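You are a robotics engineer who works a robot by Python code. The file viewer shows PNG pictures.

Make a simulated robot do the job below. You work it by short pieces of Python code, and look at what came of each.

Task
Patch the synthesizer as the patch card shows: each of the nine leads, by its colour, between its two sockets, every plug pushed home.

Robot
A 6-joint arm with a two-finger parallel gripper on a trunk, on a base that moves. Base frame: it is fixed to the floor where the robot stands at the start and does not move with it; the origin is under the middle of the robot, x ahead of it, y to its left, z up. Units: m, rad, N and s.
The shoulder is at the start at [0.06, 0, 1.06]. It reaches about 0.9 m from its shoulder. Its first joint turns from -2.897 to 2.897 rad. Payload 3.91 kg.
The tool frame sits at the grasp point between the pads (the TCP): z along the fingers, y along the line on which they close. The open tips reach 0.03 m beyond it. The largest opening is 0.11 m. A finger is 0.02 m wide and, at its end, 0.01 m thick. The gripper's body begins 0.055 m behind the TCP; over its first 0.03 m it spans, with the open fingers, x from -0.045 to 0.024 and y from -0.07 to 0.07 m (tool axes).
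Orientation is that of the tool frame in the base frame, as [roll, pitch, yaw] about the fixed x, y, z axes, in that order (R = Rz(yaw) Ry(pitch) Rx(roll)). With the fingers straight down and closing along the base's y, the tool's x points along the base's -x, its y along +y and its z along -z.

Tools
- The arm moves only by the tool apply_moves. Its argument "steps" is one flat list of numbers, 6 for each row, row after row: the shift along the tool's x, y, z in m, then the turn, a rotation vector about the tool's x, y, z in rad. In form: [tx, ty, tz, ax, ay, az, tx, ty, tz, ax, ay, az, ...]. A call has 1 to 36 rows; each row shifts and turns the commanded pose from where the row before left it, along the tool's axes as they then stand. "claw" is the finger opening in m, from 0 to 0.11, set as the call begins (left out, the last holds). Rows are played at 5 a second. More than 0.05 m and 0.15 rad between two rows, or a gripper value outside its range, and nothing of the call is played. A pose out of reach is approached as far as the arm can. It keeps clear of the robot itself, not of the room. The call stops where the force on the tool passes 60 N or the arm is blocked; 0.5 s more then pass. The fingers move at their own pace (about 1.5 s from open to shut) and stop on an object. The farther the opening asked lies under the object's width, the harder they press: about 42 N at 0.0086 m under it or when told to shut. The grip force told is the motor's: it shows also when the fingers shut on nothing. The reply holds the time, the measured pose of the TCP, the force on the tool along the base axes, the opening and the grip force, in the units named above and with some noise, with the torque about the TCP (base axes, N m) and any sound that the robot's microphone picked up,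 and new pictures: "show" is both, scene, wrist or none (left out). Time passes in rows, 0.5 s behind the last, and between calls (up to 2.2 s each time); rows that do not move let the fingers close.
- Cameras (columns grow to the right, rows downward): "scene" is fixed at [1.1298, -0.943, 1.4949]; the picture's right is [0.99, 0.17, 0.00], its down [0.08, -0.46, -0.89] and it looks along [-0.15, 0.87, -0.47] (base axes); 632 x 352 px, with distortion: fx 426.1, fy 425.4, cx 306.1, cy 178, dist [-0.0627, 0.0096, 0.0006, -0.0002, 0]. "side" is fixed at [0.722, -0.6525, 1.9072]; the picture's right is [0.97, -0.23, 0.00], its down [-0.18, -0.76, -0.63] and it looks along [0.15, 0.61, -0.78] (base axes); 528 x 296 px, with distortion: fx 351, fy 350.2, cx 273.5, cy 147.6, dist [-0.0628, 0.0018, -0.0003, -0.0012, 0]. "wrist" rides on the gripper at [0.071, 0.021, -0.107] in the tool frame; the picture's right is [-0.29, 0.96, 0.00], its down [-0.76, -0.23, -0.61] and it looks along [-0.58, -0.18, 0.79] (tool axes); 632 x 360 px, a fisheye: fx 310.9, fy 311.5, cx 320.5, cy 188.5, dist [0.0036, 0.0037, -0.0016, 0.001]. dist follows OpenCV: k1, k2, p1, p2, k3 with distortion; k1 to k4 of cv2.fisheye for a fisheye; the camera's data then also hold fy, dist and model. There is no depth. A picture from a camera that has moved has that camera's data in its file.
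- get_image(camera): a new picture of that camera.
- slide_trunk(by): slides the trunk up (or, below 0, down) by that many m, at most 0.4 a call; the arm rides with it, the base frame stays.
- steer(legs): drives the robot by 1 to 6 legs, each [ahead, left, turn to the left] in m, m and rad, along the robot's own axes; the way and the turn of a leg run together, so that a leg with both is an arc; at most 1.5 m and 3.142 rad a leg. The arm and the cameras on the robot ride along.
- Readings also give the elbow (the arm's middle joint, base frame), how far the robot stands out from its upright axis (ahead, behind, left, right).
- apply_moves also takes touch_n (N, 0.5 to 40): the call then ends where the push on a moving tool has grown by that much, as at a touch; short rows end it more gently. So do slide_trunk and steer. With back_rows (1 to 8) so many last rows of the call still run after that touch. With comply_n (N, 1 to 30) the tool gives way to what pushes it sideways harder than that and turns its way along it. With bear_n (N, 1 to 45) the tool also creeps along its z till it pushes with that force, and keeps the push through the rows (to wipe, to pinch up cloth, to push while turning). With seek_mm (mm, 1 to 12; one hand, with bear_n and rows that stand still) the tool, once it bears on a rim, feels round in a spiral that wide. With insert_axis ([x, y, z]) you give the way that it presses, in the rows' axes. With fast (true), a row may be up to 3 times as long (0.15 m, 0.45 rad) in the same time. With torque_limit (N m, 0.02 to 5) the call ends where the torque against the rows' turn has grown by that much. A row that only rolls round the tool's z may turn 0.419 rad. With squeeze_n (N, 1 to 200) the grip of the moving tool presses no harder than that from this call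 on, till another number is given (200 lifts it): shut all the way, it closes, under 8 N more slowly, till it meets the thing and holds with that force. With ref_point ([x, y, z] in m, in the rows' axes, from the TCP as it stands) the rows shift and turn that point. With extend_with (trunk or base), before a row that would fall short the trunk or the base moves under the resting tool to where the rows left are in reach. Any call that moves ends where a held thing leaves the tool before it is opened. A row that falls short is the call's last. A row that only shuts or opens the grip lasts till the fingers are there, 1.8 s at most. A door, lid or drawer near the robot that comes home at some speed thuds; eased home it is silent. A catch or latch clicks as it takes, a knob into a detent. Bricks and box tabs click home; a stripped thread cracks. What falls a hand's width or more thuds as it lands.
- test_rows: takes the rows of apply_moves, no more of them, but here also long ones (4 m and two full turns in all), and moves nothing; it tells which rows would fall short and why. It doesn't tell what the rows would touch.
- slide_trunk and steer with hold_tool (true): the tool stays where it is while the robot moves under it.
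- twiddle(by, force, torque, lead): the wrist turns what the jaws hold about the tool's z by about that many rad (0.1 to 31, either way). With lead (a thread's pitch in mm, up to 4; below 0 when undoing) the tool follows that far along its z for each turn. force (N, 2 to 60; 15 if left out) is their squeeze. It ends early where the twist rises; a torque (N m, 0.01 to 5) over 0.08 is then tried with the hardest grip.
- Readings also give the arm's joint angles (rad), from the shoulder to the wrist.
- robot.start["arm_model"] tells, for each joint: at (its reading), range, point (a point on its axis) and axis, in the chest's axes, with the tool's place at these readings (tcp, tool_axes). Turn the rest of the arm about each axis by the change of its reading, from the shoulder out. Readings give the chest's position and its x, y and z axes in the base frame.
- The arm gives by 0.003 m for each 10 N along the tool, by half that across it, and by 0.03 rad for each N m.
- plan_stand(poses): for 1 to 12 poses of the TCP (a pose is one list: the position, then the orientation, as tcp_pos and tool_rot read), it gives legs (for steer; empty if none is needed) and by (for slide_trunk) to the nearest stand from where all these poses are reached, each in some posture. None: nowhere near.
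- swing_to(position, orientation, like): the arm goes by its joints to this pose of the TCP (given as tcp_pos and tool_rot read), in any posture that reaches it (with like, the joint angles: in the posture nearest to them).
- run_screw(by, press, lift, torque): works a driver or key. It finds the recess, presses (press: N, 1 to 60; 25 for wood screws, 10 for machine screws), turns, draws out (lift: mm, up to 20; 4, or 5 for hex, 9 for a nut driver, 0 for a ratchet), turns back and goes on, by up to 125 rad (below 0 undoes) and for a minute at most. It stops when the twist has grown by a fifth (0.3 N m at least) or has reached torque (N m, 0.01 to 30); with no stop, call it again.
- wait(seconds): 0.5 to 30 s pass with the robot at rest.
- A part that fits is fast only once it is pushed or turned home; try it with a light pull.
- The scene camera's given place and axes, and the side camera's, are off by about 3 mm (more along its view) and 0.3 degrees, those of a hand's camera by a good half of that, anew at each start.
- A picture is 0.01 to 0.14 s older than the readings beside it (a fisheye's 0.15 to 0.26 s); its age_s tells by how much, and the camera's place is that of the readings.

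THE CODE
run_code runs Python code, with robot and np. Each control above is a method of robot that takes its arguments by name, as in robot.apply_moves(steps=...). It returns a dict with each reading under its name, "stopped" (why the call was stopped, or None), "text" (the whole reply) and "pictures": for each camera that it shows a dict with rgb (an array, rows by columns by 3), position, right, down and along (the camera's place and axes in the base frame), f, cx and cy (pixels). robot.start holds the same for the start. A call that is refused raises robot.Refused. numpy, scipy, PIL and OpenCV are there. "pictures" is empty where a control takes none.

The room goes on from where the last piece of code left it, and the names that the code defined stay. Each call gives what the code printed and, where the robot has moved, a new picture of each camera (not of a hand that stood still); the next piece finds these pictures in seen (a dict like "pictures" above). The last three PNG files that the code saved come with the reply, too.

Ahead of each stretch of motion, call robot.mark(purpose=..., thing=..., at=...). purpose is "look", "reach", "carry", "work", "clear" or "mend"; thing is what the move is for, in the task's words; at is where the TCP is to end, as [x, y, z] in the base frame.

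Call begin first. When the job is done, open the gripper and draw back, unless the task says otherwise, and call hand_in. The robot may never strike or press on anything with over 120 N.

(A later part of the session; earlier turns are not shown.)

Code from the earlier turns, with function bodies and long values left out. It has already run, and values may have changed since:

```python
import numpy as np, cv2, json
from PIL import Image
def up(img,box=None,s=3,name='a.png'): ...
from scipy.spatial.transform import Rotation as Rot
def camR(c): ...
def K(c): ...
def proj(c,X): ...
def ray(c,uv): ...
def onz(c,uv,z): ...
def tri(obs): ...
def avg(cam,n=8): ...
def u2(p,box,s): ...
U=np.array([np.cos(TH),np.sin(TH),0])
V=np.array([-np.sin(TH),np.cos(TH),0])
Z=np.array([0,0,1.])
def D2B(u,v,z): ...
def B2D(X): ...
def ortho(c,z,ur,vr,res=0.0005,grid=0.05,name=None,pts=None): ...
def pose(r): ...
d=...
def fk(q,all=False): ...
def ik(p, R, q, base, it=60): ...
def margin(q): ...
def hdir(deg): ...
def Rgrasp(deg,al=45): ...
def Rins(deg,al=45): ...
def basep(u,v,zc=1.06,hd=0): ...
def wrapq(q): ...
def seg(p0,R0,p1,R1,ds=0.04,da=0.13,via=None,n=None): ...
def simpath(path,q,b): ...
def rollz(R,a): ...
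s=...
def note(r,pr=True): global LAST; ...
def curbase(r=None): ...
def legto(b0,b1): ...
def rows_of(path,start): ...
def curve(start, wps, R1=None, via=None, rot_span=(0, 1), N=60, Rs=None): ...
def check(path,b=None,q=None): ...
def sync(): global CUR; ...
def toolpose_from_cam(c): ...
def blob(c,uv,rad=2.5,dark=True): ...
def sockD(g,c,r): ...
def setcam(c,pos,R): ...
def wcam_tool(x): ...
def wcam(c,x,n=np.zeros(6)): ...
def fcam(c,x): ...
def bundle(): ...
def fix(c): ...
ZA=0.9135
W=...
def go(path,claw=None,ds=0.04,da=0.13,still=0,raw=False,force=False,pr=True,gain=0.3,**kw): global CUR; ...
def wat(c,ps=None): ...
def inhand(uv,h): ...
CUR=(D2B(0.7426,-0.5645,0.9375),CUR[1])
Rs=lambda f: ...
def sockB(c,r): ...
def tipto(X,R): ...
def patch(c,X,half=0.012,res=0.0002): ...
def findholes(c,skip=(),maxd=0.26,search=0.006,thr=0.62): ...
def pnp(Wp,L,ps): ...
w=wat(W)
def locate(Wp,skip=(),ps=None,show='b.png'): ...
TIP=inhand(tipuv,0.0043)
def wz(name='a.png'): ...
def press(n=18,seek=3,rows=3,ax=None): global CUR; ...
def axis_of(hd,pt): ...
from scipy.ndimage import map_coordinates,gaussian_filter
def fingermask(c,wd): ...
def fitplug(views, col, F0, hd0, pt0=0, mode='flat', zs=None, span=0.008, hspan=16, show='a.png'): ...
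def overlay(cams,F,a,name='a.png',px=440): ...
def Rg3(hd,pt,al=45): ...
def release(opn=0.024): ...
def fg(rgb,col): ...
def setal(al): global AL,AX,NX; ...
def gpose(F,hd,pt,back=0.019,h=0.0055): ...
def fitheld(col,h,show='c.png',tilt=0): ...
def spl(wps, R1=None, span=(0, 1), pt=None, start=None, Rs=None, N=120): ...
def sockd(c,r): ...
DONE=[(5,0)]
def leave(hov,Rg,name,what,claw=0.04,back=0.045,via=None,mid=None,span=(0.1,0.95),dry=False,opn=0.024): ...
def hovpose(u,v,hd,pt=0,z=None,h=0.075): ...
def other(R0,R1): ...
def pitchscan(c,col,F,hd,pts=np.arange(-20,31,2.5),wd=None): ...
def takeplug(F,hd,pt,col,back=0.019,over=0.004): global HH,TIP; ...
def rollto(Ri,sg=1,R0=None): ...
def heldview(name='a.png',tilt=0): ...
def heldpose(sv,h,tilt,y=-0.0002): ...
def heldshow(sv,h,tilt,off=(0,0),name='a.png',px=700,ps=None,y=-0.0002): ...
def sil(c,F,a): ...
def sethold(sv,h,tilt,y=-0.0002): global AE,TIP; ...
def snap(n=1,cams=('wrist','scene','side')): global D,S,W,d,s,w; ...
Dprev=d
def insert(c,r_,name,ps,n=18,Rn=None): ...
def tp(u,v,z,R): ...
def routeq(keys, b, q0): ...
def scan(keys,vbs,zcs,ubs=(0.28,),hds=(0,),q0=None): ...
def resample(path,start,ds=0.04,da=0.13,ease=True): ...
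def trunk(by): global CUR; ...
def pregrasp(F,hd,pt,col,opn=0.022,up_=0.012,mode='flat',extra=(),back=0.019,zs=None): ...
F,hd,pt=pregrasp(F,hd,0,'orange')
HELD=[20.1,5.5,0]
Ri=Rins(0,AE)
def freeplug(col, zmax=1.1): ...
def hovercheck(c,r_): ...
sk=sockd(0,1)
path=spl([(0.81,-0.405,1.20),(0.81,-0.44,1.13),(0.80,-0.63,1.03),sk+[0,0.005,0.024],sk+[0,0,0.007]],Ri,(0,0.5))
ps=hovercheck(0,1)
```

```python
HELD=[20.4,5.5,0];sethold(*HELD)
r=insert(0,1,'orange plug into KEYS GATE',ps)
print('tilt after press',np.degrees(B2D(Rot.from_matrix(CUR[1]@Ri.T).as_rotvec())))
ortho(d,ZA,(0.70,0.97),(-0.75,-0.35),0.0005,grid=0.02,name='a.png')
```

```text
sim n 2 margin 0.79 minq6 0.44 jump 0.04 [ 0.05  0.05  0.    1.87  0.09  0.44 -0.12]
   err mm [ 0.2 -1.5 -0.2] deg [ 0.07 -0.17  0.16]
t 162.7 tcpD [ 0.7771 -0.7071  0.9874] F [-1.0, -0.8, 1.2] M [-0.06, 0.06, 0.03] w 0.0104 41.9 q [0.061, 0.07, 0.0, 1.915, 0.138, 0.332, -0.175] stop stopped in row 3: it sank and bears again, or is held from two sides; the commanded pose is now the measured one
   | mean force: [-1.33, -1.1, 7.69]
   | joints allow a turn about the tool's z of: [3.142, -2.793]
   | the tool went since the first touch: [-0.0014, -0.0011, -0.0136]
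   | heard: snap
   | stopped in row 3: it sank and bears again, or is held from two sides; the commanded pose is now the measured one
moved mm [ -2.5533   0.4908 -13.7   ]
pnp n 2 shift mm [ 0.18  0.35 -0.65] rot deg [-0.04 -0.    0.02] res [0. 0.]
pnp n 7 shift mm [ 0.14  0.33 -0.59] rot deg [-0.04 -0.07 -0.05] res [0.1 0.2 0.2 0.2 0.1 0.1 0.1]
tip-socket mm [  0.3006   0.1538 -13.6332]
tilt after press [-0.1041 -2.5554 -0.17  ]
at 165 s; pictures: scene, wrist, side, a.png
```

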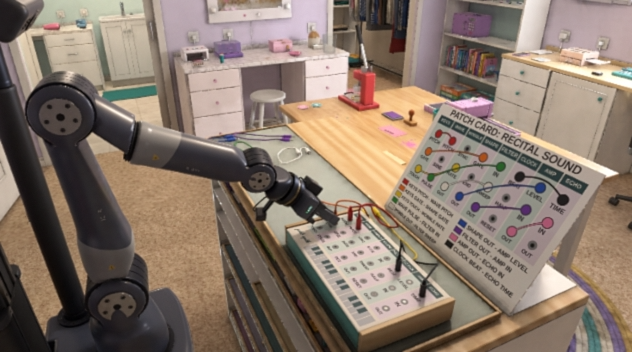

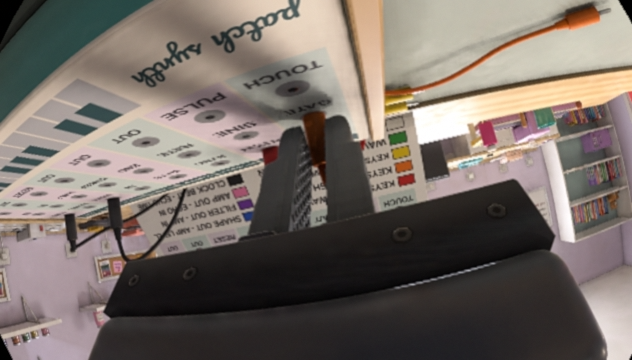

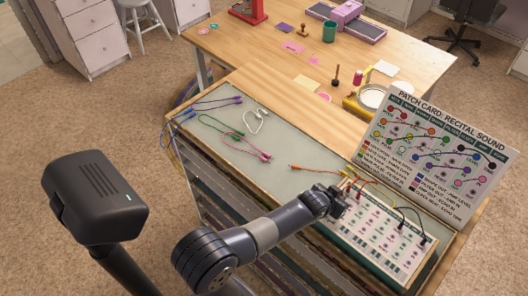

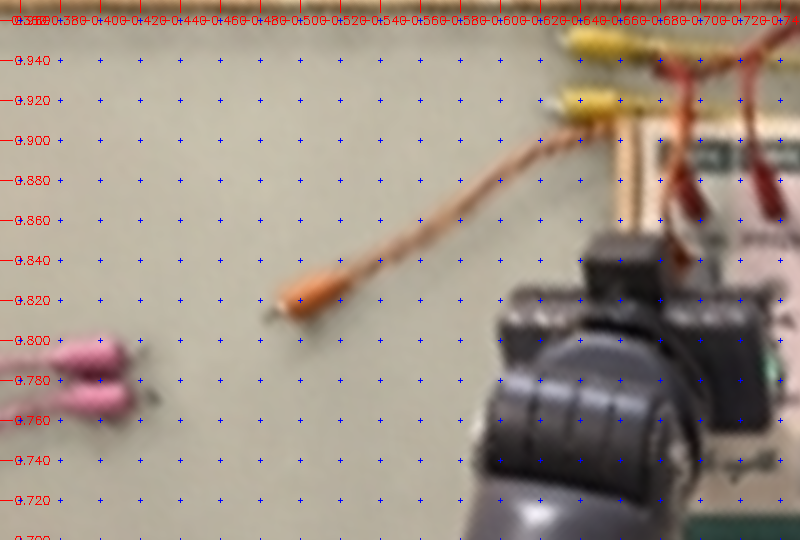

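```python
def tofree(col,F0,hd0,name,what,al=45,**kw):
    global F,hd,pt,Dprev
    Dprev=d;setal(al)
    F,hd,pt=fitplug([(d,None)],col,(F0[0],F0[1],ZA),hd0,0,'flat',span=0.004,hspan=8,show=None)
    g_=B2D(F-0.019*hdir(hd));hov,Rg=hovpose(g_[0],g_[1],hd)
    kw.setdefault('mid',[CUR[0]-0.08*CUR[1][:,2]+0.06*Z,hov+0.09*Z])
    leave(hov,Rg,name,what,**kw)
    F,hd,pt=fitplug([(w,0.04)],col,B2D(F),hd,0,'flat',span=0.006,hspan=8,show=None)
    for c in(s,Dprev): pitchscan(c,col,F,hd)
    overlay([w,s,Dprev],F,axis_of(hd,0))
tofree('orange',(0.816,-0.492),118,'orange lead, second plug','orange plug in KEYS GATE',al=44)
```

```text
plug front [ 0.8149 -0.4951  0.9135] heading 118.8 pitch 0.0 score 17.9
sim n 19 margin 0.17 minq6 0.36 jump 0.16 [-0.08  0.75  0.    0.88  0.71  1.81  1.21]
sim n 1 margin 0.72 minq6 0.33 jump 0.02 [ 0.05  0.06  0.    1.93  0.12  0.33 -0.15]
   err mm [ 3.4  0.  -1.5] deg [0. 0. 0.]
sim n 19 margin 0.17 minq6 0.36 jump 0.16 [-0.08  0.75  0.    0.88  0.71  1.81  1.21]
t 172.0 tcpD [ 0.8311 -0.5248  1.0093] F [-0.3, 0.1, 0.5] M [0.01, -0.03, -0.01] w 0.0405 0.1 q [-0.072, 0.763, 0.0, 0.866, 0.707, 1.824, 1.206] stop None
   | joints allow a turn about the tool's z of: [1.745, -4.189]
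   err mm [ 0.6 -1.4 -1.9] deg [ 0.03 -0.08  0.08]
plug front [ 0.8101 -0.4945  0.9135] heading 116.1 pitch 0.0 score 20.4
[[0.0, 22.4, 1.15, 0.43], [2.5, 22.35, 1.12, 0.61], [-2.5, 22.27, 1.11, 0.12], [5.0, 22.08, 1.17, 0.85]]
[[2.5, 21.06, 1.05, -0.73], [5.0, 21.06, 1.12, -0.57], [0.0, 20.97, 1.06, -0.86], [7.5, 20.96, 1.17, -0.42]]
at 172 s; pictures: scene, wrist, side, a.png
```

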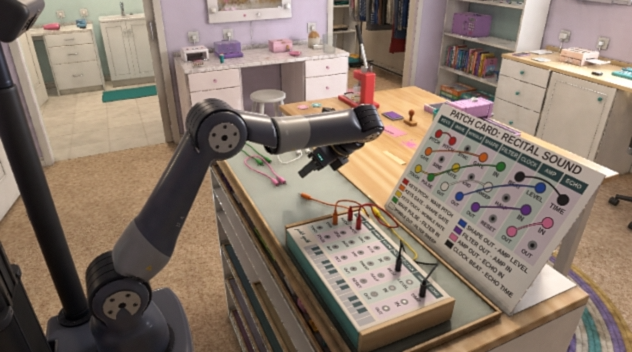

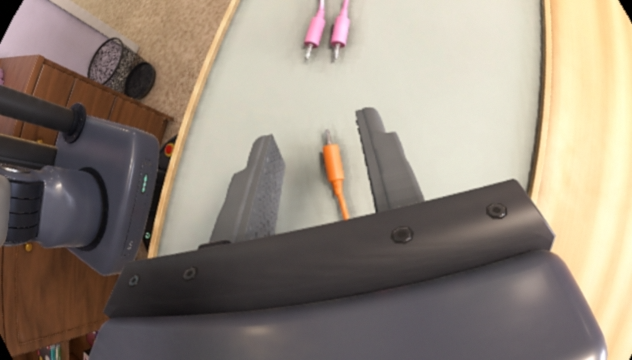

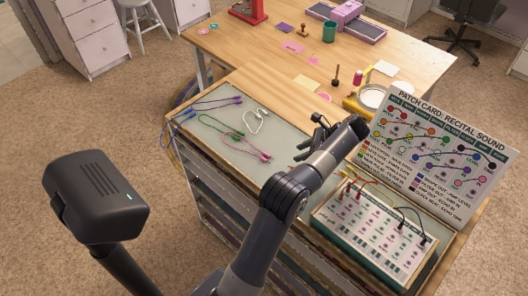

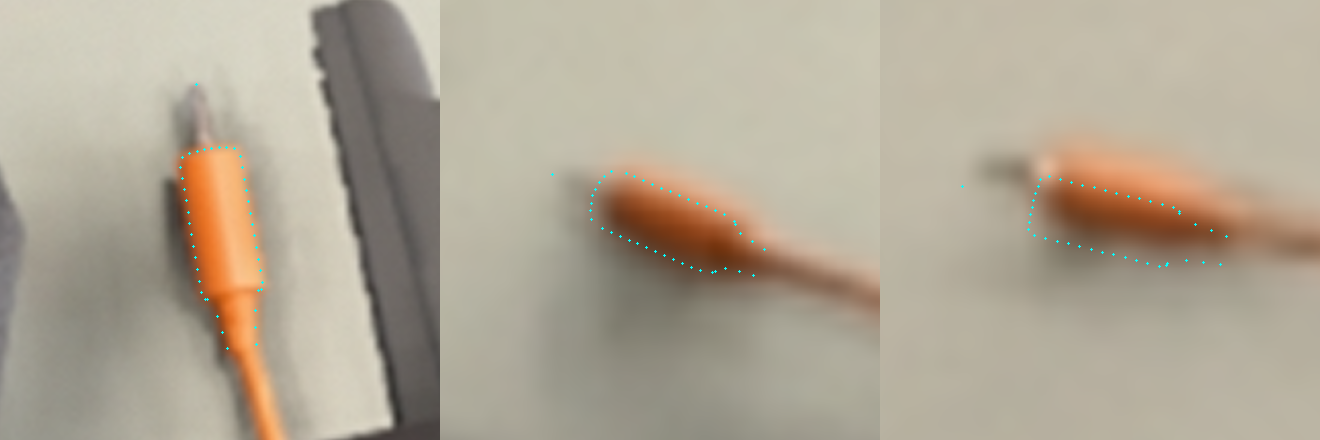

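```python
F,hd,pt=pregrasp(F,hd,0,'orange');print(takeplug(F,hd,0,'orange'))
```

```text
sim n 5 margin 0.21 minq6 1.65 jump 0.07 [-0.08  0.76  0.    1.06  0.7   1.65  1.12]
   err mm [-0.1  0.1 -1.7] deg [-0.1   0.13  0.12]
plug front [ 0.8109 -0.4962  0.9135] heading 115.6 pitch 0.0 score 20.1
sim n 9 margin 0.37 minq6 1.62 jump 0.02 [-0.07  0.78  0.    1.08  0.7   1.62  1.1 ]
t 175.3 tcpD [ 0.8257 -0.5252  0.9365] F [0.4, 0.7, -0.1] M [-0.01, 0.0, 0.01] w 0.0215 0.0 q [-0.066, 0.782, 0.0, 1.058, 0.7, 1.634, 1.11] stop stopped in row 7: the force on the tool changed by as much as was asked; the commanded pose now lies on the row's line, as far along as the tool got
   | joints allow a turn about the tool's z of: [1.745, -4.014]
   | stopped in row 7: the force on the tool changed by as much as was asked; the commanded pose now lies on the row's line, as far along as the tool got
   err mm [0.8 0.1 3.8] deg [-0.13  0.15  0.06]
touch at mm 0.28043576148495397
sim n 1 margin 0.38 minq6 1.62 jump 0.02 [-0.07  0.77  0.    1.07  0.7   1.62  1.11]
t 176.0 tcpD [ 0.8277 -0.5254  0.9369] F [-0.6, 0.0, 0.3] M [-0.01, 0.05, 0.05] w 0.01 41.9 q [-0.066, 0.784, 0.0, 1.054, 0.7, 1.637, 1.112] stop None
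   | mean force: [0.19, 0.28, -0.18]
   | joints allow a turn about the tool's z of: [1.745, -4.014]
   err mm [ 2.7 -0.5  0.5] deg [-0.2   0.17 -0.01]
held: front 19.9 mm, y 0.05 mm, yaw 0.1 deg, score 8.3
True
at 176 s; pictures: scene, wrist, side, a.png, c.png
```

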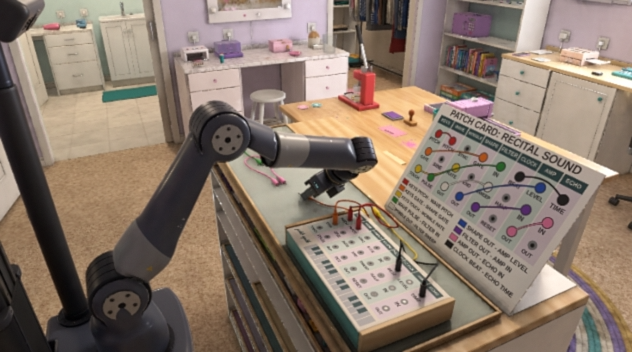

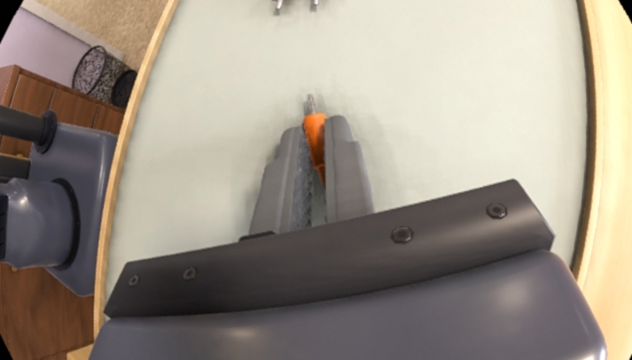

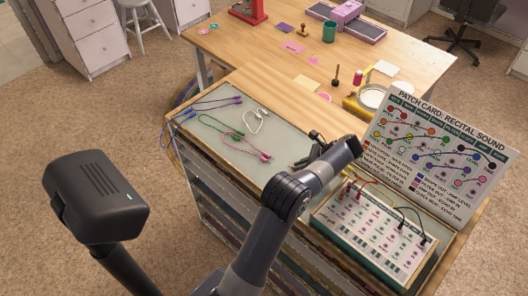

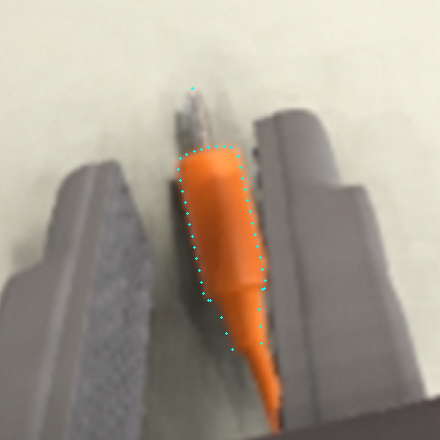

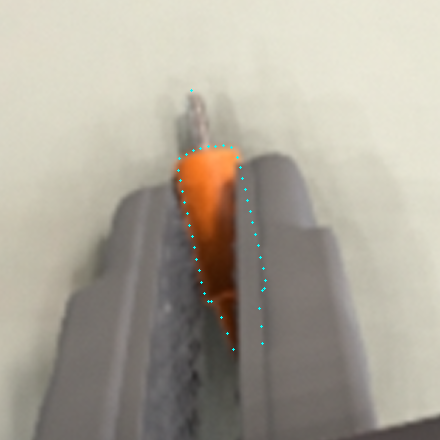

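```python
HELD=[19.6,5.5,0];sethold(*HELD);Ri=Rins(0,AE);sk=sockd(3,0)
path=spl([(0.815,-0.49,1.0),(0.87,-0.60,1.14),(0.965,-0.76,1.15),(0.965,-0.80,1.05),(0.90,-0.815,1.005),sk+[0.002,0,0.024],sk+[0,0,0.007]],Ri,(0.04,0.5))
robot.mark(purpose='carry',thing='orange lead, second plug to SHAPE GATE',at=list(map(float,path[-1][0])))
r=go(path,ds=0.028,still=2);ps=hovercheck(3,0)
```

```text
sim n 31 margin 0.21 minq6 0.55 jump 0.14 [ 0.38  0.21  0.    1.69  0.54  0.55 -0.74]
t 183.4 tcpD [ 0.8165 -0.8213  1.0082] F [0.0, 0.0, 0.5] M [-0.03, 0.0, 0.0] w 0.01 41.5 q [0.38, 0.215, 0.0, 1.681, 0.553, 0.543, -0.757] stop None
   | mean force: [0.09, -0.11, -0.22]
   | joints allow a turn about the tool's z of: [3.665, -2.269]
   err mm [-0.2  0.1  1. ] deg [ 0.15 -0.19 -0.1 ]
pnp n 8 shift mm [-1.76 -0.56  0.33] rot deg [-0.   -0.31 -0.12] res [0.3 0.3 0.  0.2 0.2 0.2 0.1 0.1]
pnp n 12 shift mm [-1.83 -0.56  0.42] rot deg [ 0.03 -0.26 -0.09] res [0.1 0.1 0.5 0.  0.6 0.2 0.1 0.2 0.2 0.1 0.  0.1]
tip-socket mm [-1.6099 -0.5547  7.8414]
at 183 s; pictures: scene, wrist, side, b.png, a.png
```

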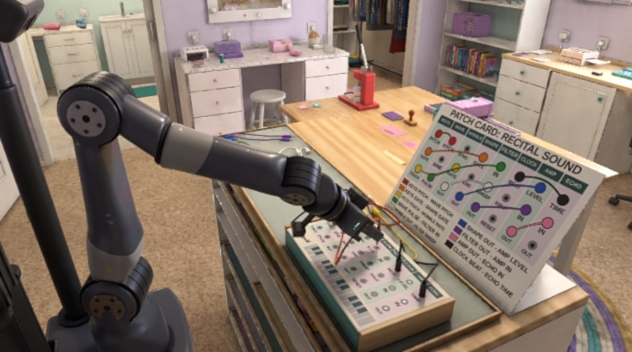

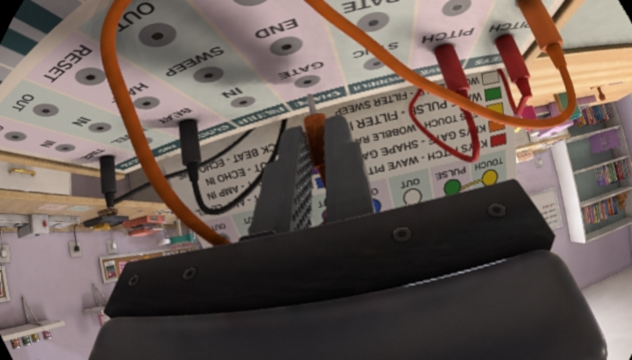

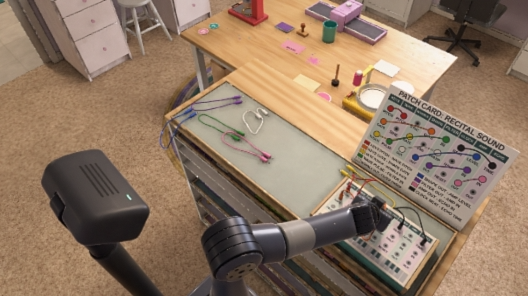

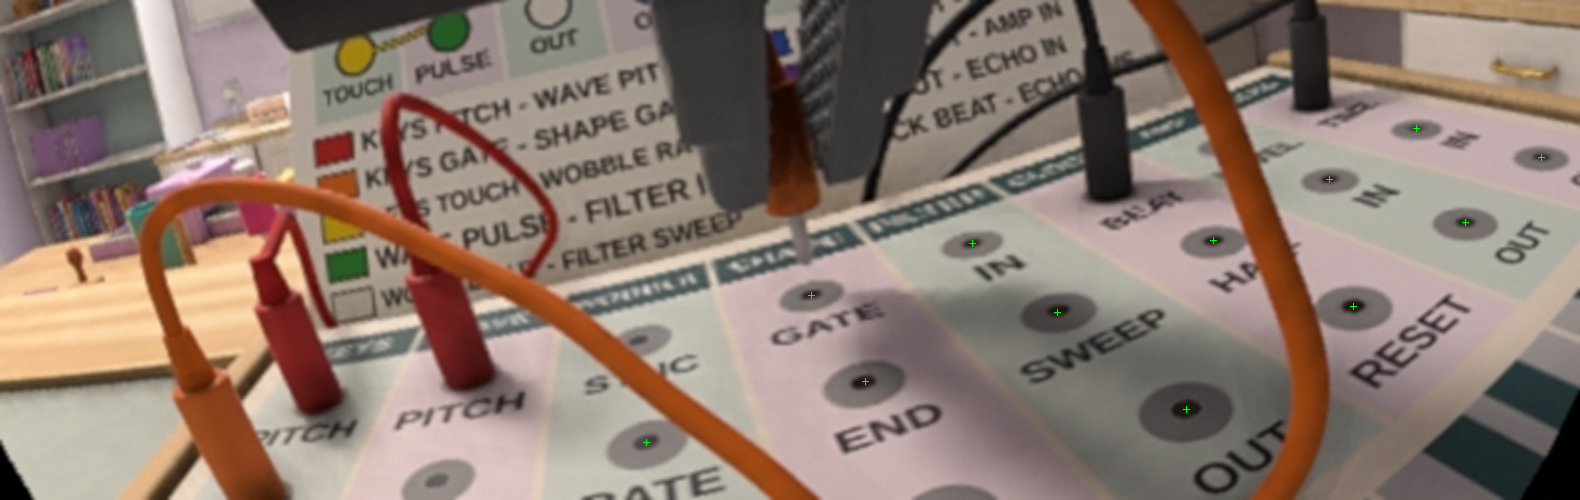

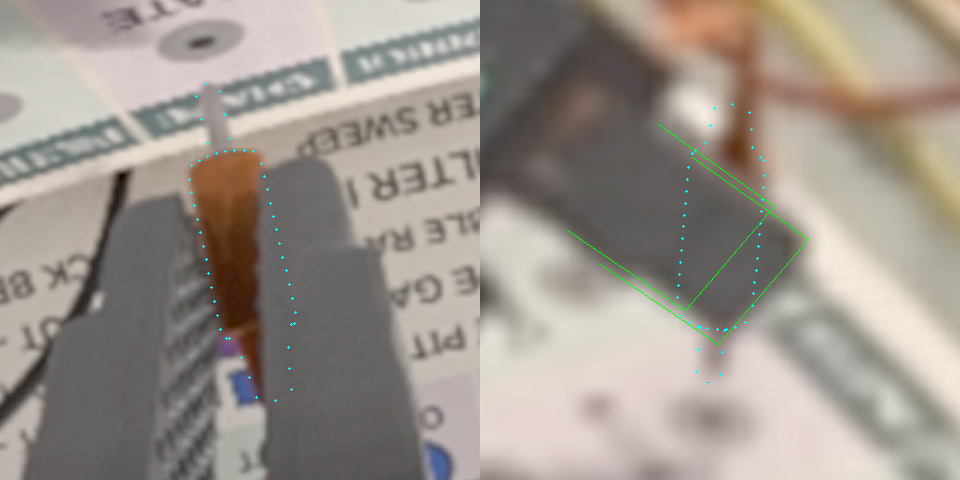

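```python
r=insert(3,0,'orange plug into SHAPE GATE',ps)
up(S['rgb'],(290,180,440,310),6,'a.png');up(W['rgb'][::-1,::-1].copy(),(0,100,632,360),2,'b.png')
```

```text
sim n 2 margin 0.95 minq6 0.52 jump 0.01 [ 0.37  0.22  0.    1.7   0.56  0.52 -0.76]
   err mm [-0.6 -0.6 -0.6] deg [ 0.11 -0.13 -0.07]
t 187.9 tcpD [ 0.8151 -0.8219  0.9849] F [-2.7, -1.6, 0.0] M [0.01, 0.08, 0.02] w 0.01 41.9 q [0.382, 0.236, 0.0, 1.745, 0.684, 0.449, -0.899] stop stopped in row 3: it sank and bears again, or is held from two sides; the commanded pose is now the measured one
   | mean force: [-1.48, -0.93, 7.59]
   | joints allow a turn about the tool's z of: [3.84, -2.094]
   | the tool went since the first touch: [-0.0019, -0.0016, -0.0139]
   | heard: snap
   | stopped in row 3: it sank and bears again, or is held from two sides; the commanded pose is now the measured one
moved mm [ -2.4945  -0.5075 -14.7   ]
pnp n 3 shift mm [-0.73  0.92  0.69] rot deg [-0.03 -0.04 -0.18] res [0.1 0.1 0.1]
pnp n 8 shift mm [-0.72  0.93  0.66] rot deg [ 0.06 -0.16  0.02] res [0.2 0.9 0.2 0.3 0.7 0.2 0.1 0.2]
tip-socket mm [ -0.484   -0.0959 -13.755 ]
at 188 s; pictures: scene, wrist, side, a.png, b.png
```

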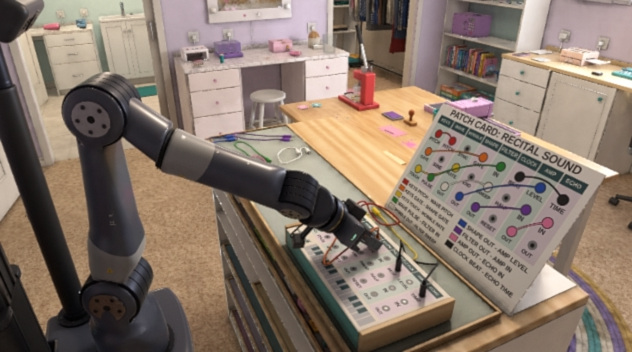

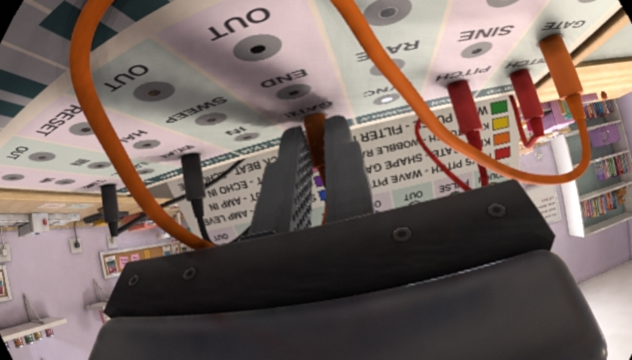

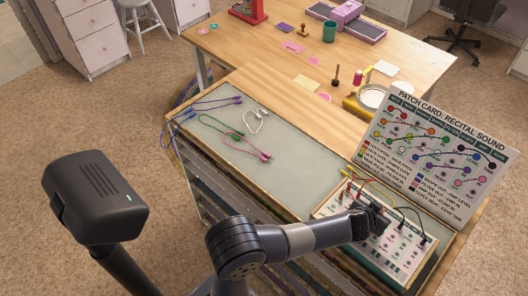

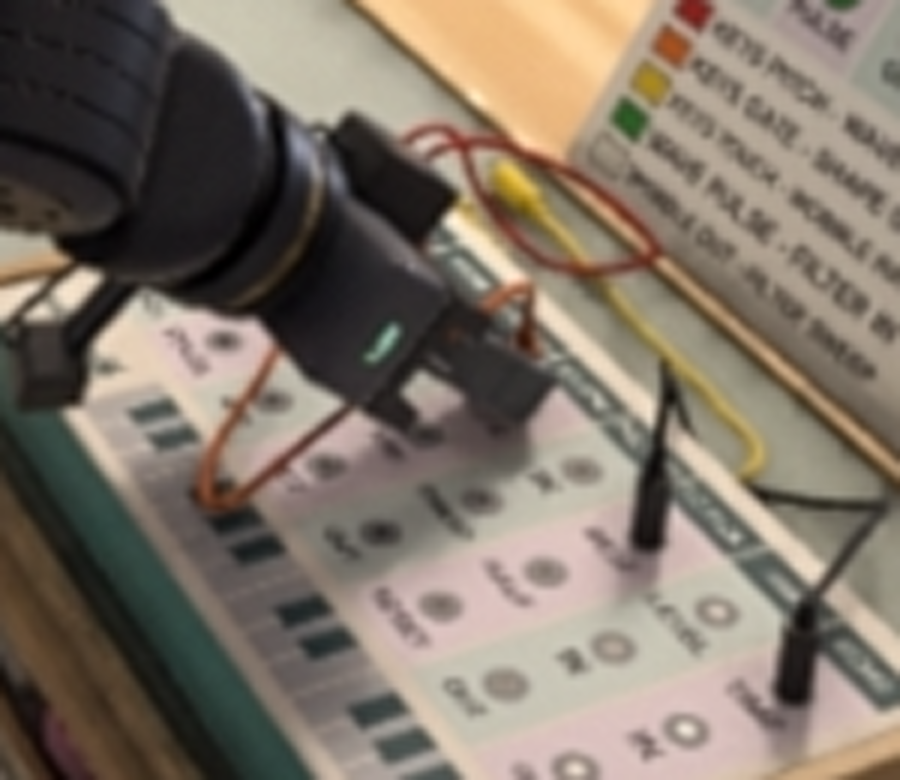

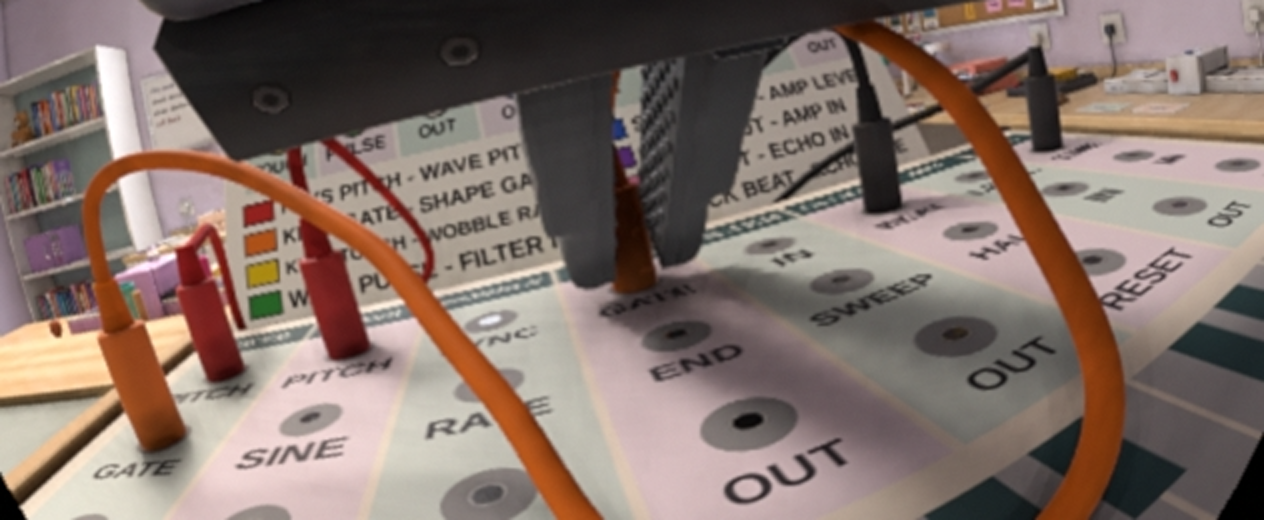

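```python
def Rvert(xhd):
    x=hdir(xhd);return np.stack([x,np.cross(-Z,x),-Z],1)
TV=np.array([0,0,0.0295])
ap=B2D(onz(s,u2((213,503),(290,180),6),0.956))[0];print(ap)
Rv=Rvert(90);hov=D2B(ap[0],ap[1],1.025)-Rv@TV
leave(hov,Rv,'slack of the orange lead','orange plug in SHAPE GATE',claw=0.03,back=0.04,mid=[CUR[0]-0.08*CUR[1][:,2]+0.04*Z,hov+0.02*Z],span=(0.15,1))
up(S['rgb'],(290,180,440,310),5,'a.png');ortho(w,0.956,(0.67,0.87),(-0.92,-0.68),0.0003,grid=0.02,name='b.png')
```

```text
[ 0.719  -0.8271  0.956 ]
sim n 17 margin 0.41 minq6 0.47 jump 0.3 [ 0.34  0.26  0.    1.28 -0.    1.59  1.22]
sim n 1 margin 0.89 minq6 0.44 jump 0.01 [ 0.38  0.22  0.    1.76  0.68  0.44 -0.89]
   err mm [ 0.7 -0.9 -0.6] deg [ 0.1  -0.07  0.1 ]
sim n 17 margin 0.41 minq6 0.47 jump 0.3 [ 0.34  0.26  0.    1.28 -0.    1.59  1.22]
t 192.6 tcpD [ 0.7192 -0.8263  1.0541] F [0.5, 0.9, 0.0] M [0.02, -0.01, 0.0] w 0.0301 0.1 q [0.347, 0.276, 0.0, 1.274, 0.003, 1.592, 1.216] stop None
   | joints allow a turn about the tool's z of: [1.745, -4.189]
   err mm [ 0.2  0.8 -0.4] deg [ 0.3  -0.04  0.14]
at 193 s; pictures: scene, wrist, side, a.png, b.png
```

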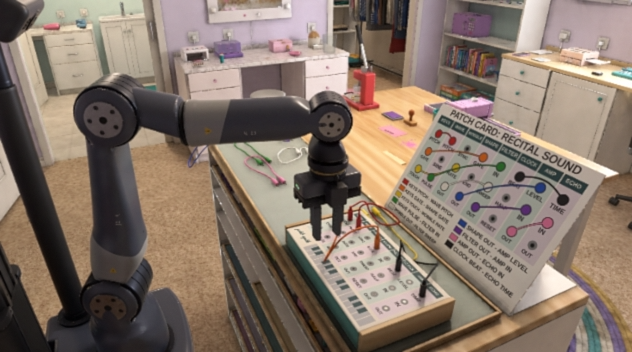

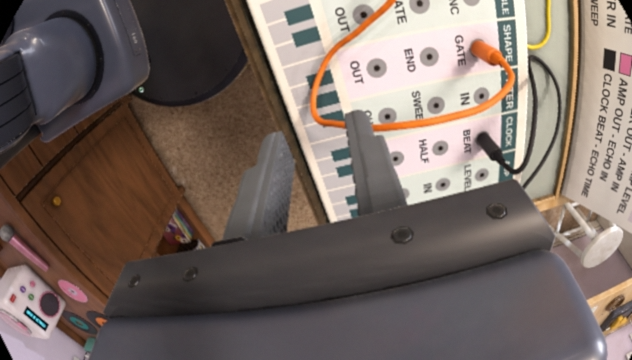

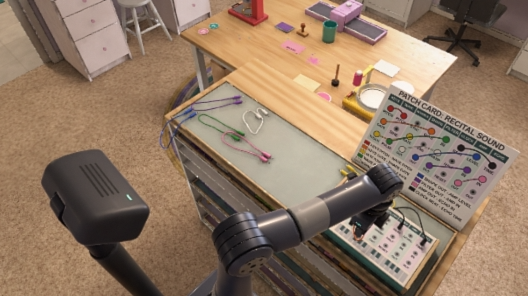

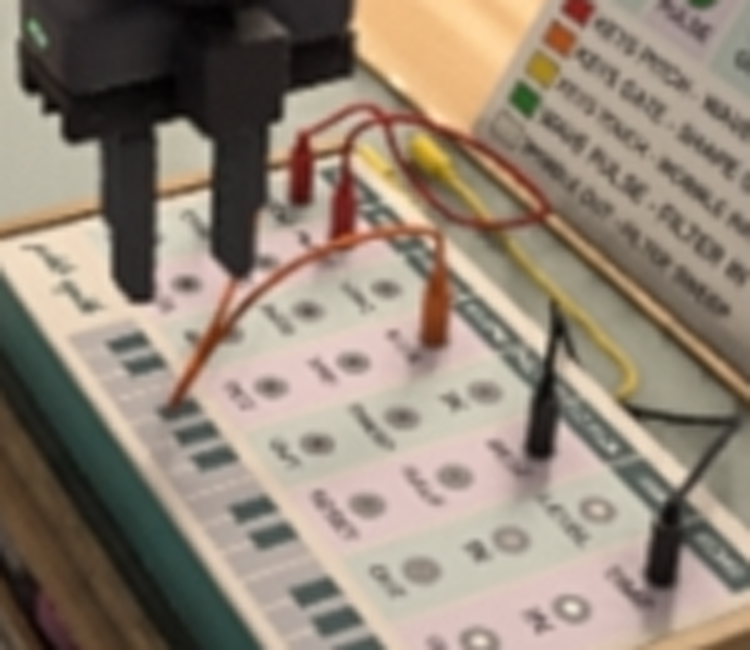

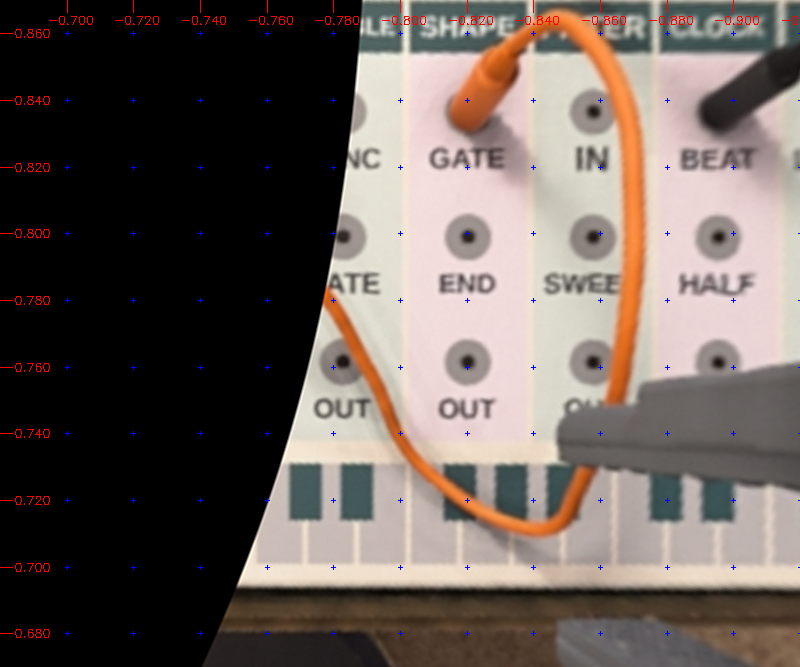

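```python
ps,L=locate(W,skip=DONE,show=None);dl=CUR[0]-ps[0]
Rv=Rvert(72);t=D2B(0.7205,-0.8215,0.9545)+dl-Rv@TV
r=go(curve(CUR,[t+0.03*Z,t],Rv,rot_span=(0,0.6)),claw=0.024,ds=0.02)
r=go([CUR],raw=True,claw=0.0,squeeze_n=12,still=2,gain=0);snap(cams=('wrist',));up(W['rgb'],(220,60,420,220),4,'a.png')
```

```text
pnp n 8 shift mm [ 1.51 -0.15  0.33] rot deg [ 0.   -0.02 -0.04] res [0.3 0.1 0.2 0.1 0.3 0.2 0.  0.1]
pnp n 8 shift mm [ 1.55 -0.17  0.31] rot deg [-0.02  0.03 -0.04] res [0.4 0.2 0.2 0.1 0.2 0.1 0.1 0.1]
sim n 6 margin 0.43 minq6 1.38 jump 0.12 [ 0.33  0.29  0.    1.46 -0.    1.38  1.55]
t 194.1 tcpD [ 0.7188 -0.8206  0.9863] F [1.4, 1.2, 11.3] M [0.0, 0.01, -0.03] w 0.0241 0.4 q [0.332, 0.302, 0.0, 1.443, 0.002, 1.395, 1.545] stop None
   | joints allow a turn about the tool's z of: [1.396, -4.538]
   err mm [-0.2  0.7  2.6] deg [ 0.18 -0.22  0.15]
sim n 1 margin 0.62 minq6 1.38 jump 0.02 [ 0.33  0.29  0.    1.47 -0.    1.38  1.55]
t 195.8 tcpD [ 0.7197 -0.8203  0.9876] F [-1.6, -1.2, 10.3] M [-0.1, 0.07, 0.0] w 0.0142 6.9 q [0.328, 0.302, 0.0, 1.442, -0.002, 1.398, 1.553] stop None
   | mean force: [-1.89, -0.25, 11.32]
   | joints allow a turn about the tool's z of: [1.396, -4.538]
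   err mm [0.8 0.8 3.1] deg [-0.16  0.   -0.24]
at 196 s; pictures: scene, wrist, side, a.png
```

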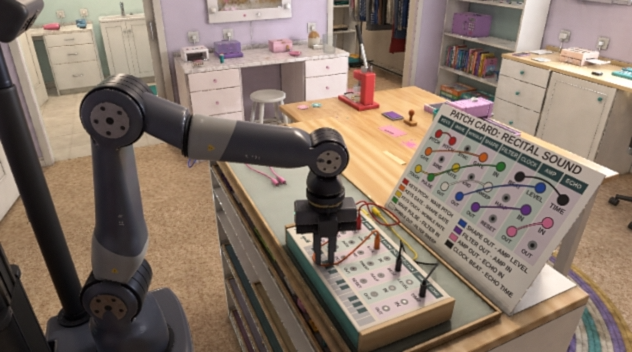

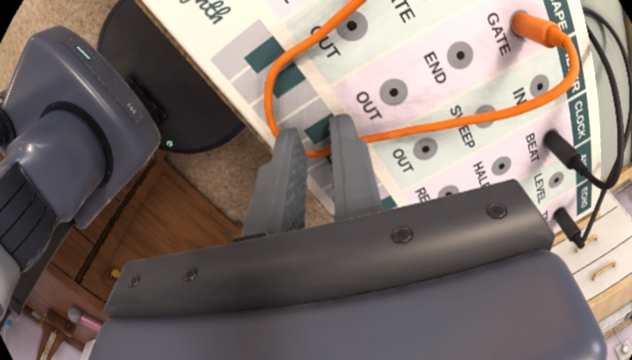

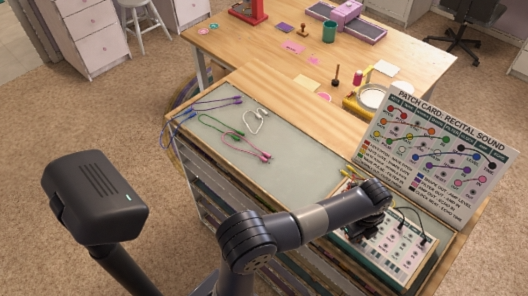

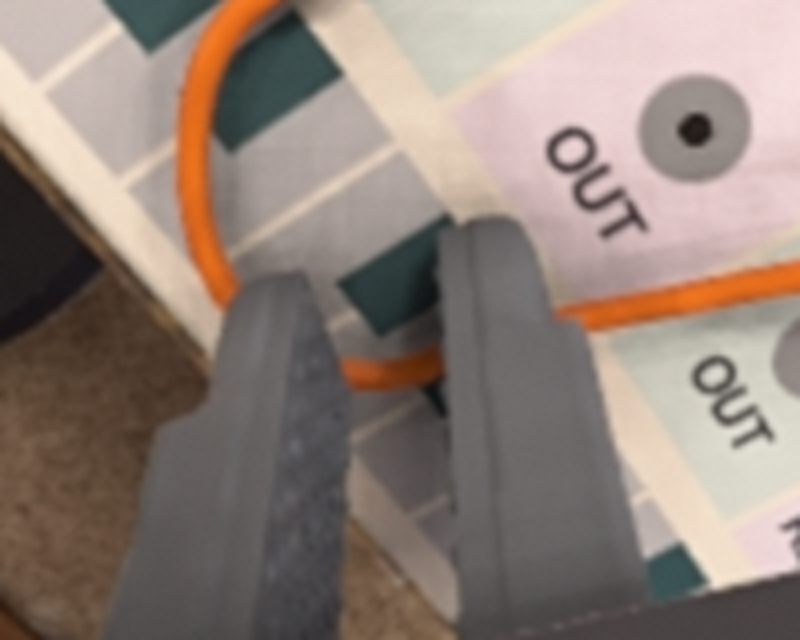

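```python
robot.mark(purpose='mend',thing='slack of the orange lead',at=list(map(float,CUR[0]+0.012*Z)))
r=go([(CUR[0]+0.006*Z,CUR[1]),(CUR[0]+0.014*Z,CUR[1])],raw=True,claw=0.024,still=2);snap()
ps,L=locate(W,skip=DONE,show=None);dl=CUR[0]-ps[0]
ortho(wat(W,ps),0.956,(0.67,0.80),(-0.90,-0.74),0.0002,grid=0.01,name='b.png');up(S['rgb'],(290,180,440,310),5,'a.png')
print(B2D(ps[0]+ps[1]@TV))
```

```text
sim n 2 margin 0.58 minq6 1.4 jump 0.02 [ 0.33  0.28  0.    1.43 -0.    1.43  1.55]
t 196.7 tcpD [ 0.7196 -0.8225  0.9972] F [0.7, 0.2, 0.7] M [-0.04, -0.02, 0.0] w 0.0239 0.1 q [0.33, 0.295, 0.0, 1.417, -0.003, 1.429, 1.552] stop None
   | mean force: [0.2, 0.24, 0.42]
   | joints allow a turn about the tool's z of: [1.396, -4.538]
   err mm [ 0.7 -1.4 -1.3] deg [-0.27 -0.03 -0.24]
pnp n 8 shift mm [1.73 0.81 0.46] rot deg [-0.01  0.22 -0.12] res [0.1 0.1 0.1 0.2 0.2 0.1 0.  0.1]
pnp n 9 shift mm [1.75 0.68 0.1 ] rot deg [-0.06  0.17 -0.12] res [0.3 0.1 0.1 0.1 0.3 0.3 0.  0.1 0. ]
[ 0.7208 -0.8209  0.9687]
at 197 s; pictures: scene, wrist, side, b.png, a.png
```

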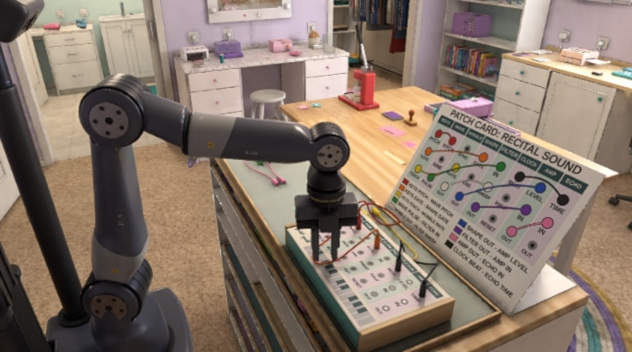

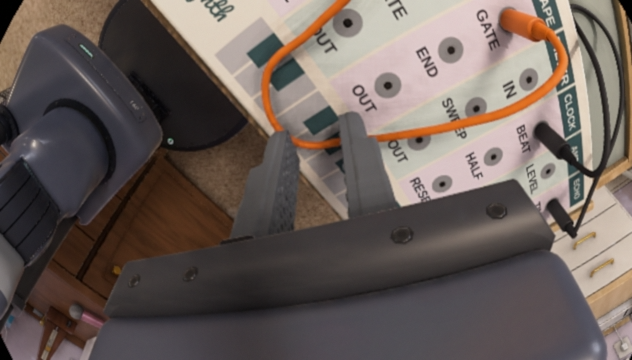

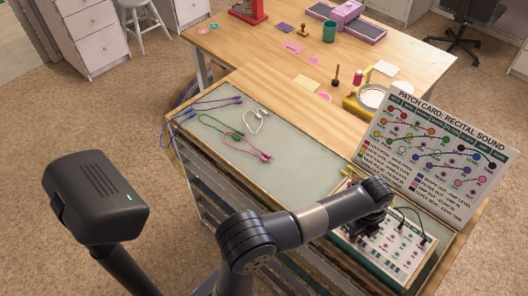

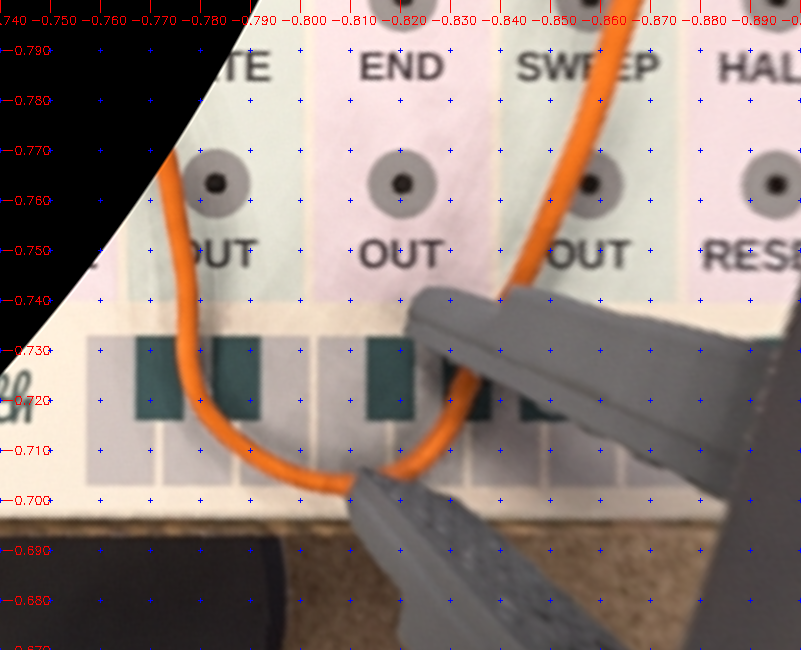

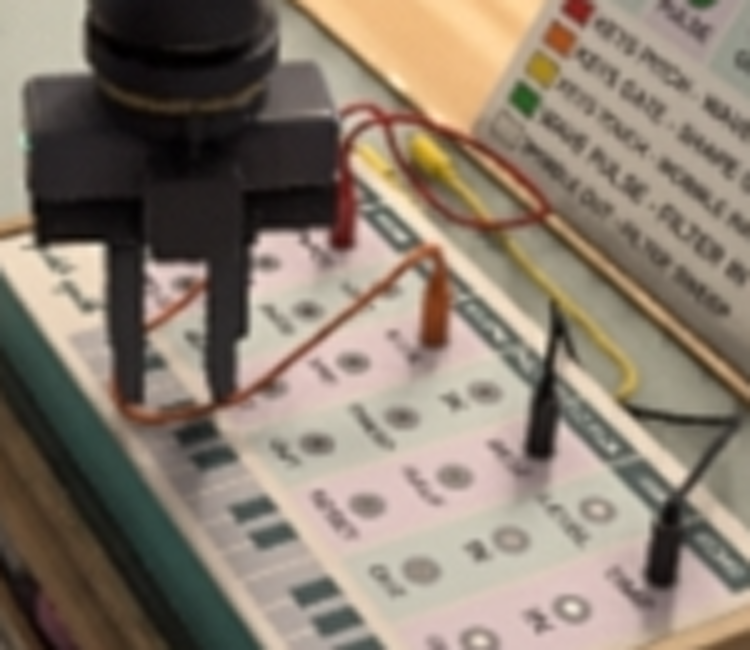

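```python
Rv=Rvert(80);t=D2B(0.7045,-0.803,0.954)+dl-Rv@TV
robot.mark(purpose='reach',thing='slack of the orange lead',at=list(map(float,t)))
r=go([(0.5*(CUR[0]+t)+0.008*Z,Rvert(76)),(t+0.012*Z,Rv)],raw=True,pr=False)
r=go([(t+z*Z,Rv) for z in(0.007,0.003,0.0015,0.0)],raw=True,touch_n=3)
r=go([CUR],raw=True,claw=0.0,squeeze_n=12,still=2,gain=0);snap(cams=('wrist',));up(W['rgb'],(220,60,420,220),4,'a.png')
```

```text
sim n 2 margin 0.58 minq6 1.41 jump 0.06 [ 0.3   0.23  0.    1.51 -0.    1.41  1.44]
   err mm [-0.4 -0.8 -1.7] deg [-0.33 -0.24 -0.05]
sim n 4 margin 0.61 minq6 1.37 jump 0.02 [ 0.3   0.24  0.    1.53 -0.    1.37  1.44]
t 198.8 tcpD [ 0.7039 -0.8042  0.9869] F [0.9, 0.0, 0.7] M [0.02, -0.09, 0.0] w 0.0242 0.4 q [0.3, 0.246, 0.0, 1.508, 0.0, 1.386, 1.436] stop stopped in row 4: the force on the tool changed by as much as was asked; the commanded pose now lies on the row's line, as far along as the tool got
   | joints allow a turn about the tool's z of: [1.571, -4.363]
   | stopped in row 4: the force on the tool changed by as much as was asked; the commanded pose now lies on the row's line, as far along as the tool got
   err mm [ 1.1 -0.5  3.5] deg [-0.07 -0.13  0.17]
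sim n 1 margin 0.62 minq6 1.38 jump 0.02 [ 0.3   0.24  0.    1.52 -0.    1.38  1.44]
t 200.7 tcpD [ 0.7037 -0.8046  0.9869] F [0.3, 0.2, 0.9] M [0.03, -0.03, 0.01] w 0.0001 32.8 q [0.302, 0.248, 0.0, 1.506, 0.0, 1.389, 1.435] stop None
   | mean force: [0.76, 0.43, 1.02]
   | joints allow a turn about the tool's z of: [1.571, -4.363]
   err mm [ 0.7 -0.7  0. ] deg [-0.04  0.04  0.24]
at 201 s; pictures: scene, wrist, side, a.png
```

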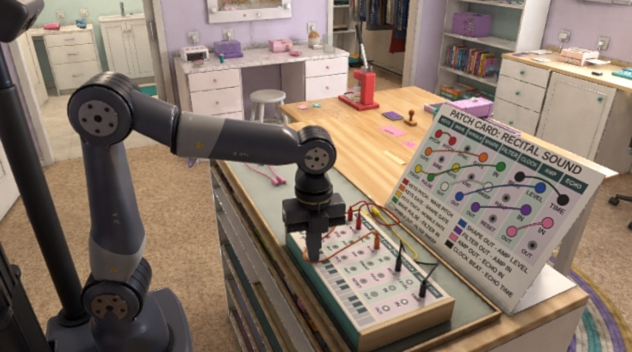

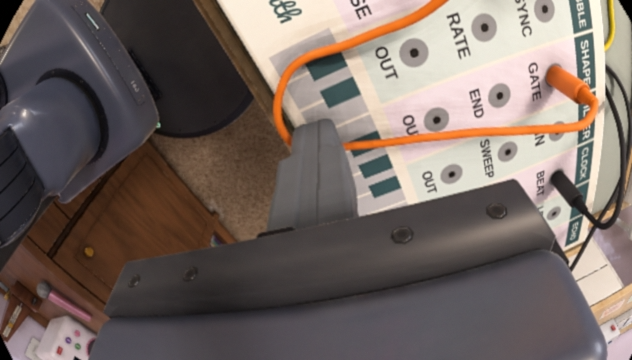

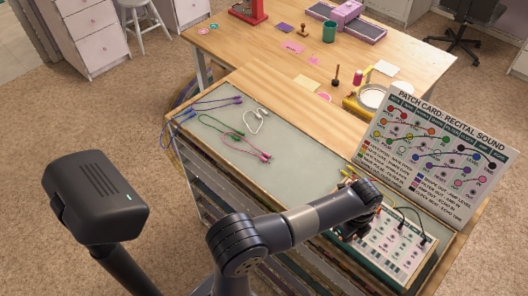

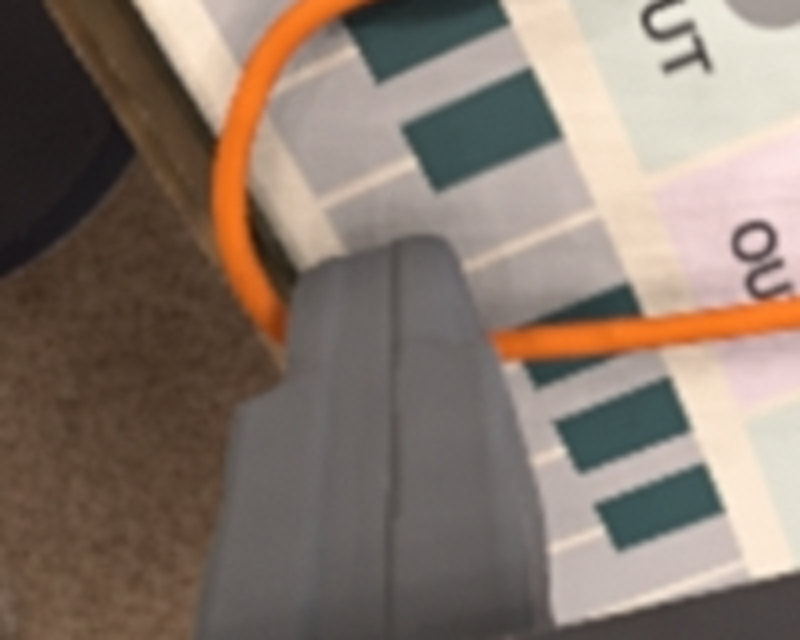

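```python
robot.mark(purpose='mend',thing='slack of the orange lead',at=list(map(float,CUR[0]+0.04*Z)))
r=go([(CUR[0]+0.008*Z,CUR[1])],raw=True,pr=False)
r=go([(CUR[0]+0.015*Z,CUR[1]),(CUR[0]+0.032*Z,CUR[1])],raw=True,claw=0.04,still=3);snap()
ps,L=locate(W,skip=DONE,show=None);dl=CUR[0]-ps[0]
def cloud(col,ur,vr,zr,cams,thr,res=0.0015):
    g=np.mgrid[ur[0]:ur[1]:res,vr[0]:vr[1]:res,zr[0]:zr[1]:res].reshape(3,-1).T;X=g[:,:1]*U+g[:,1:2]*V+g[:,2:]*Z;ok=np.ones(len(g),bool)
    for c,t in zip(cams,thr):
        k=np.where(ok)[0];f=map_coordinates(gaussian_filter(fg(c['rgb'],col),0.5),proj(c,X[k])[:,::-1].T,order=1);ok[k[f<t]]=False
    return g[ok]
def showcloud(g,cam,z,ur,vr,name='b.png',res=0.0003):
    im=ortho(cam,z,ur,vr,res,grid=0.02)
    for p in g[np.argsort(g[:,2])]:
        cl=cv2.applyColorMap(np.uint8([[np.clip((p[2]-0.95)/0.08*255,0,255)]]),cv2.COLORMAP_JET)[0,0][::-1]
        cv2.circle(im,(int((vr[1]-p[1])/res),int((ur[1]-p[0])/res)),2,tuple(int(x) for x in cl),-1)
    Image.fromarray(im).save(name)
wp=wat(W,ps);g=cloud('orange',(0.66,0.80),(-0.88,-0.74),(0.94,1.02),[wp,s],[0.9,0.55])
showcloud(g,wp,0.956,(0.66,0.82),(-0.90,-0.72));up(S['rgb'],(290,200,400,300),7,'a.png')
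for v_ in np.arange(-0.77,-0.85,-0.01):
    k=(abs(g[:,1]-v_)<0.001)&(g[:,0]<0.735)
    if k.any(): print(round(v_,3),g[k].min(0)[[0,2]],g[k].max(0)[[0,2]])
```

```text
sim n 1 margin 0.6 minq6 1.41 jump 0.02 [ 0.3   0.23  0.    1.51 -0.    1.41  1.44]
   err mm [-1.4  1.8  0.7] deg [-0.07  0.1   0.12]
sim n 2 margin 0.51 minq6 1.45 jump 0.05 [ 0.3   0.21  0.    1.43 -0.    1.5   1.44]
t 202.5 tcpD [ 0.7035 -0.803   1.0289] F [0.5, -0.2, 0.2] M [-0.04, 0.01, -0.01] w 0.0398 0.1 q [0.304, 0.223, 0.0, 1.412, -0.002, 1.508, 1.433] stop None
   | mean force: [0.0, 0.21, 0.26]
   | joints allow a turn about the tool's z of: [1.571, -4.363]
   err mm [0.8 0.4 1.8] deg [-0.05  0.07  0.09]
pnp n 8 shift mm [ 0.73 -0.72  0.74] rot deg [-0.02  0.11  0.1 ] res [0.1 0.1 0.2 0.1 0.1 0.1 0.1 0.2]
pnp n 8 shift mm [ 0.7  -0.75  0.72] rot deg [0.   0.1  0.12] res [0.  0.  0.  0.2 0.  0.  0.  0. ]
-0.79 [0.732  0.9565] [0.732  0.9565]
-0.8 [0.7185 0.943 ] [0.723  0.9565]
-0.81 [0.711 0.952] [0.714  0.9625]
-0.82 [0.7065 0.9625] [0.708 0.97 ]
-0.83 [0.7065 0.97  ] [0.708 0.973]
at 203 s; pictures: scene, wrist, side, b.png, a.png
```

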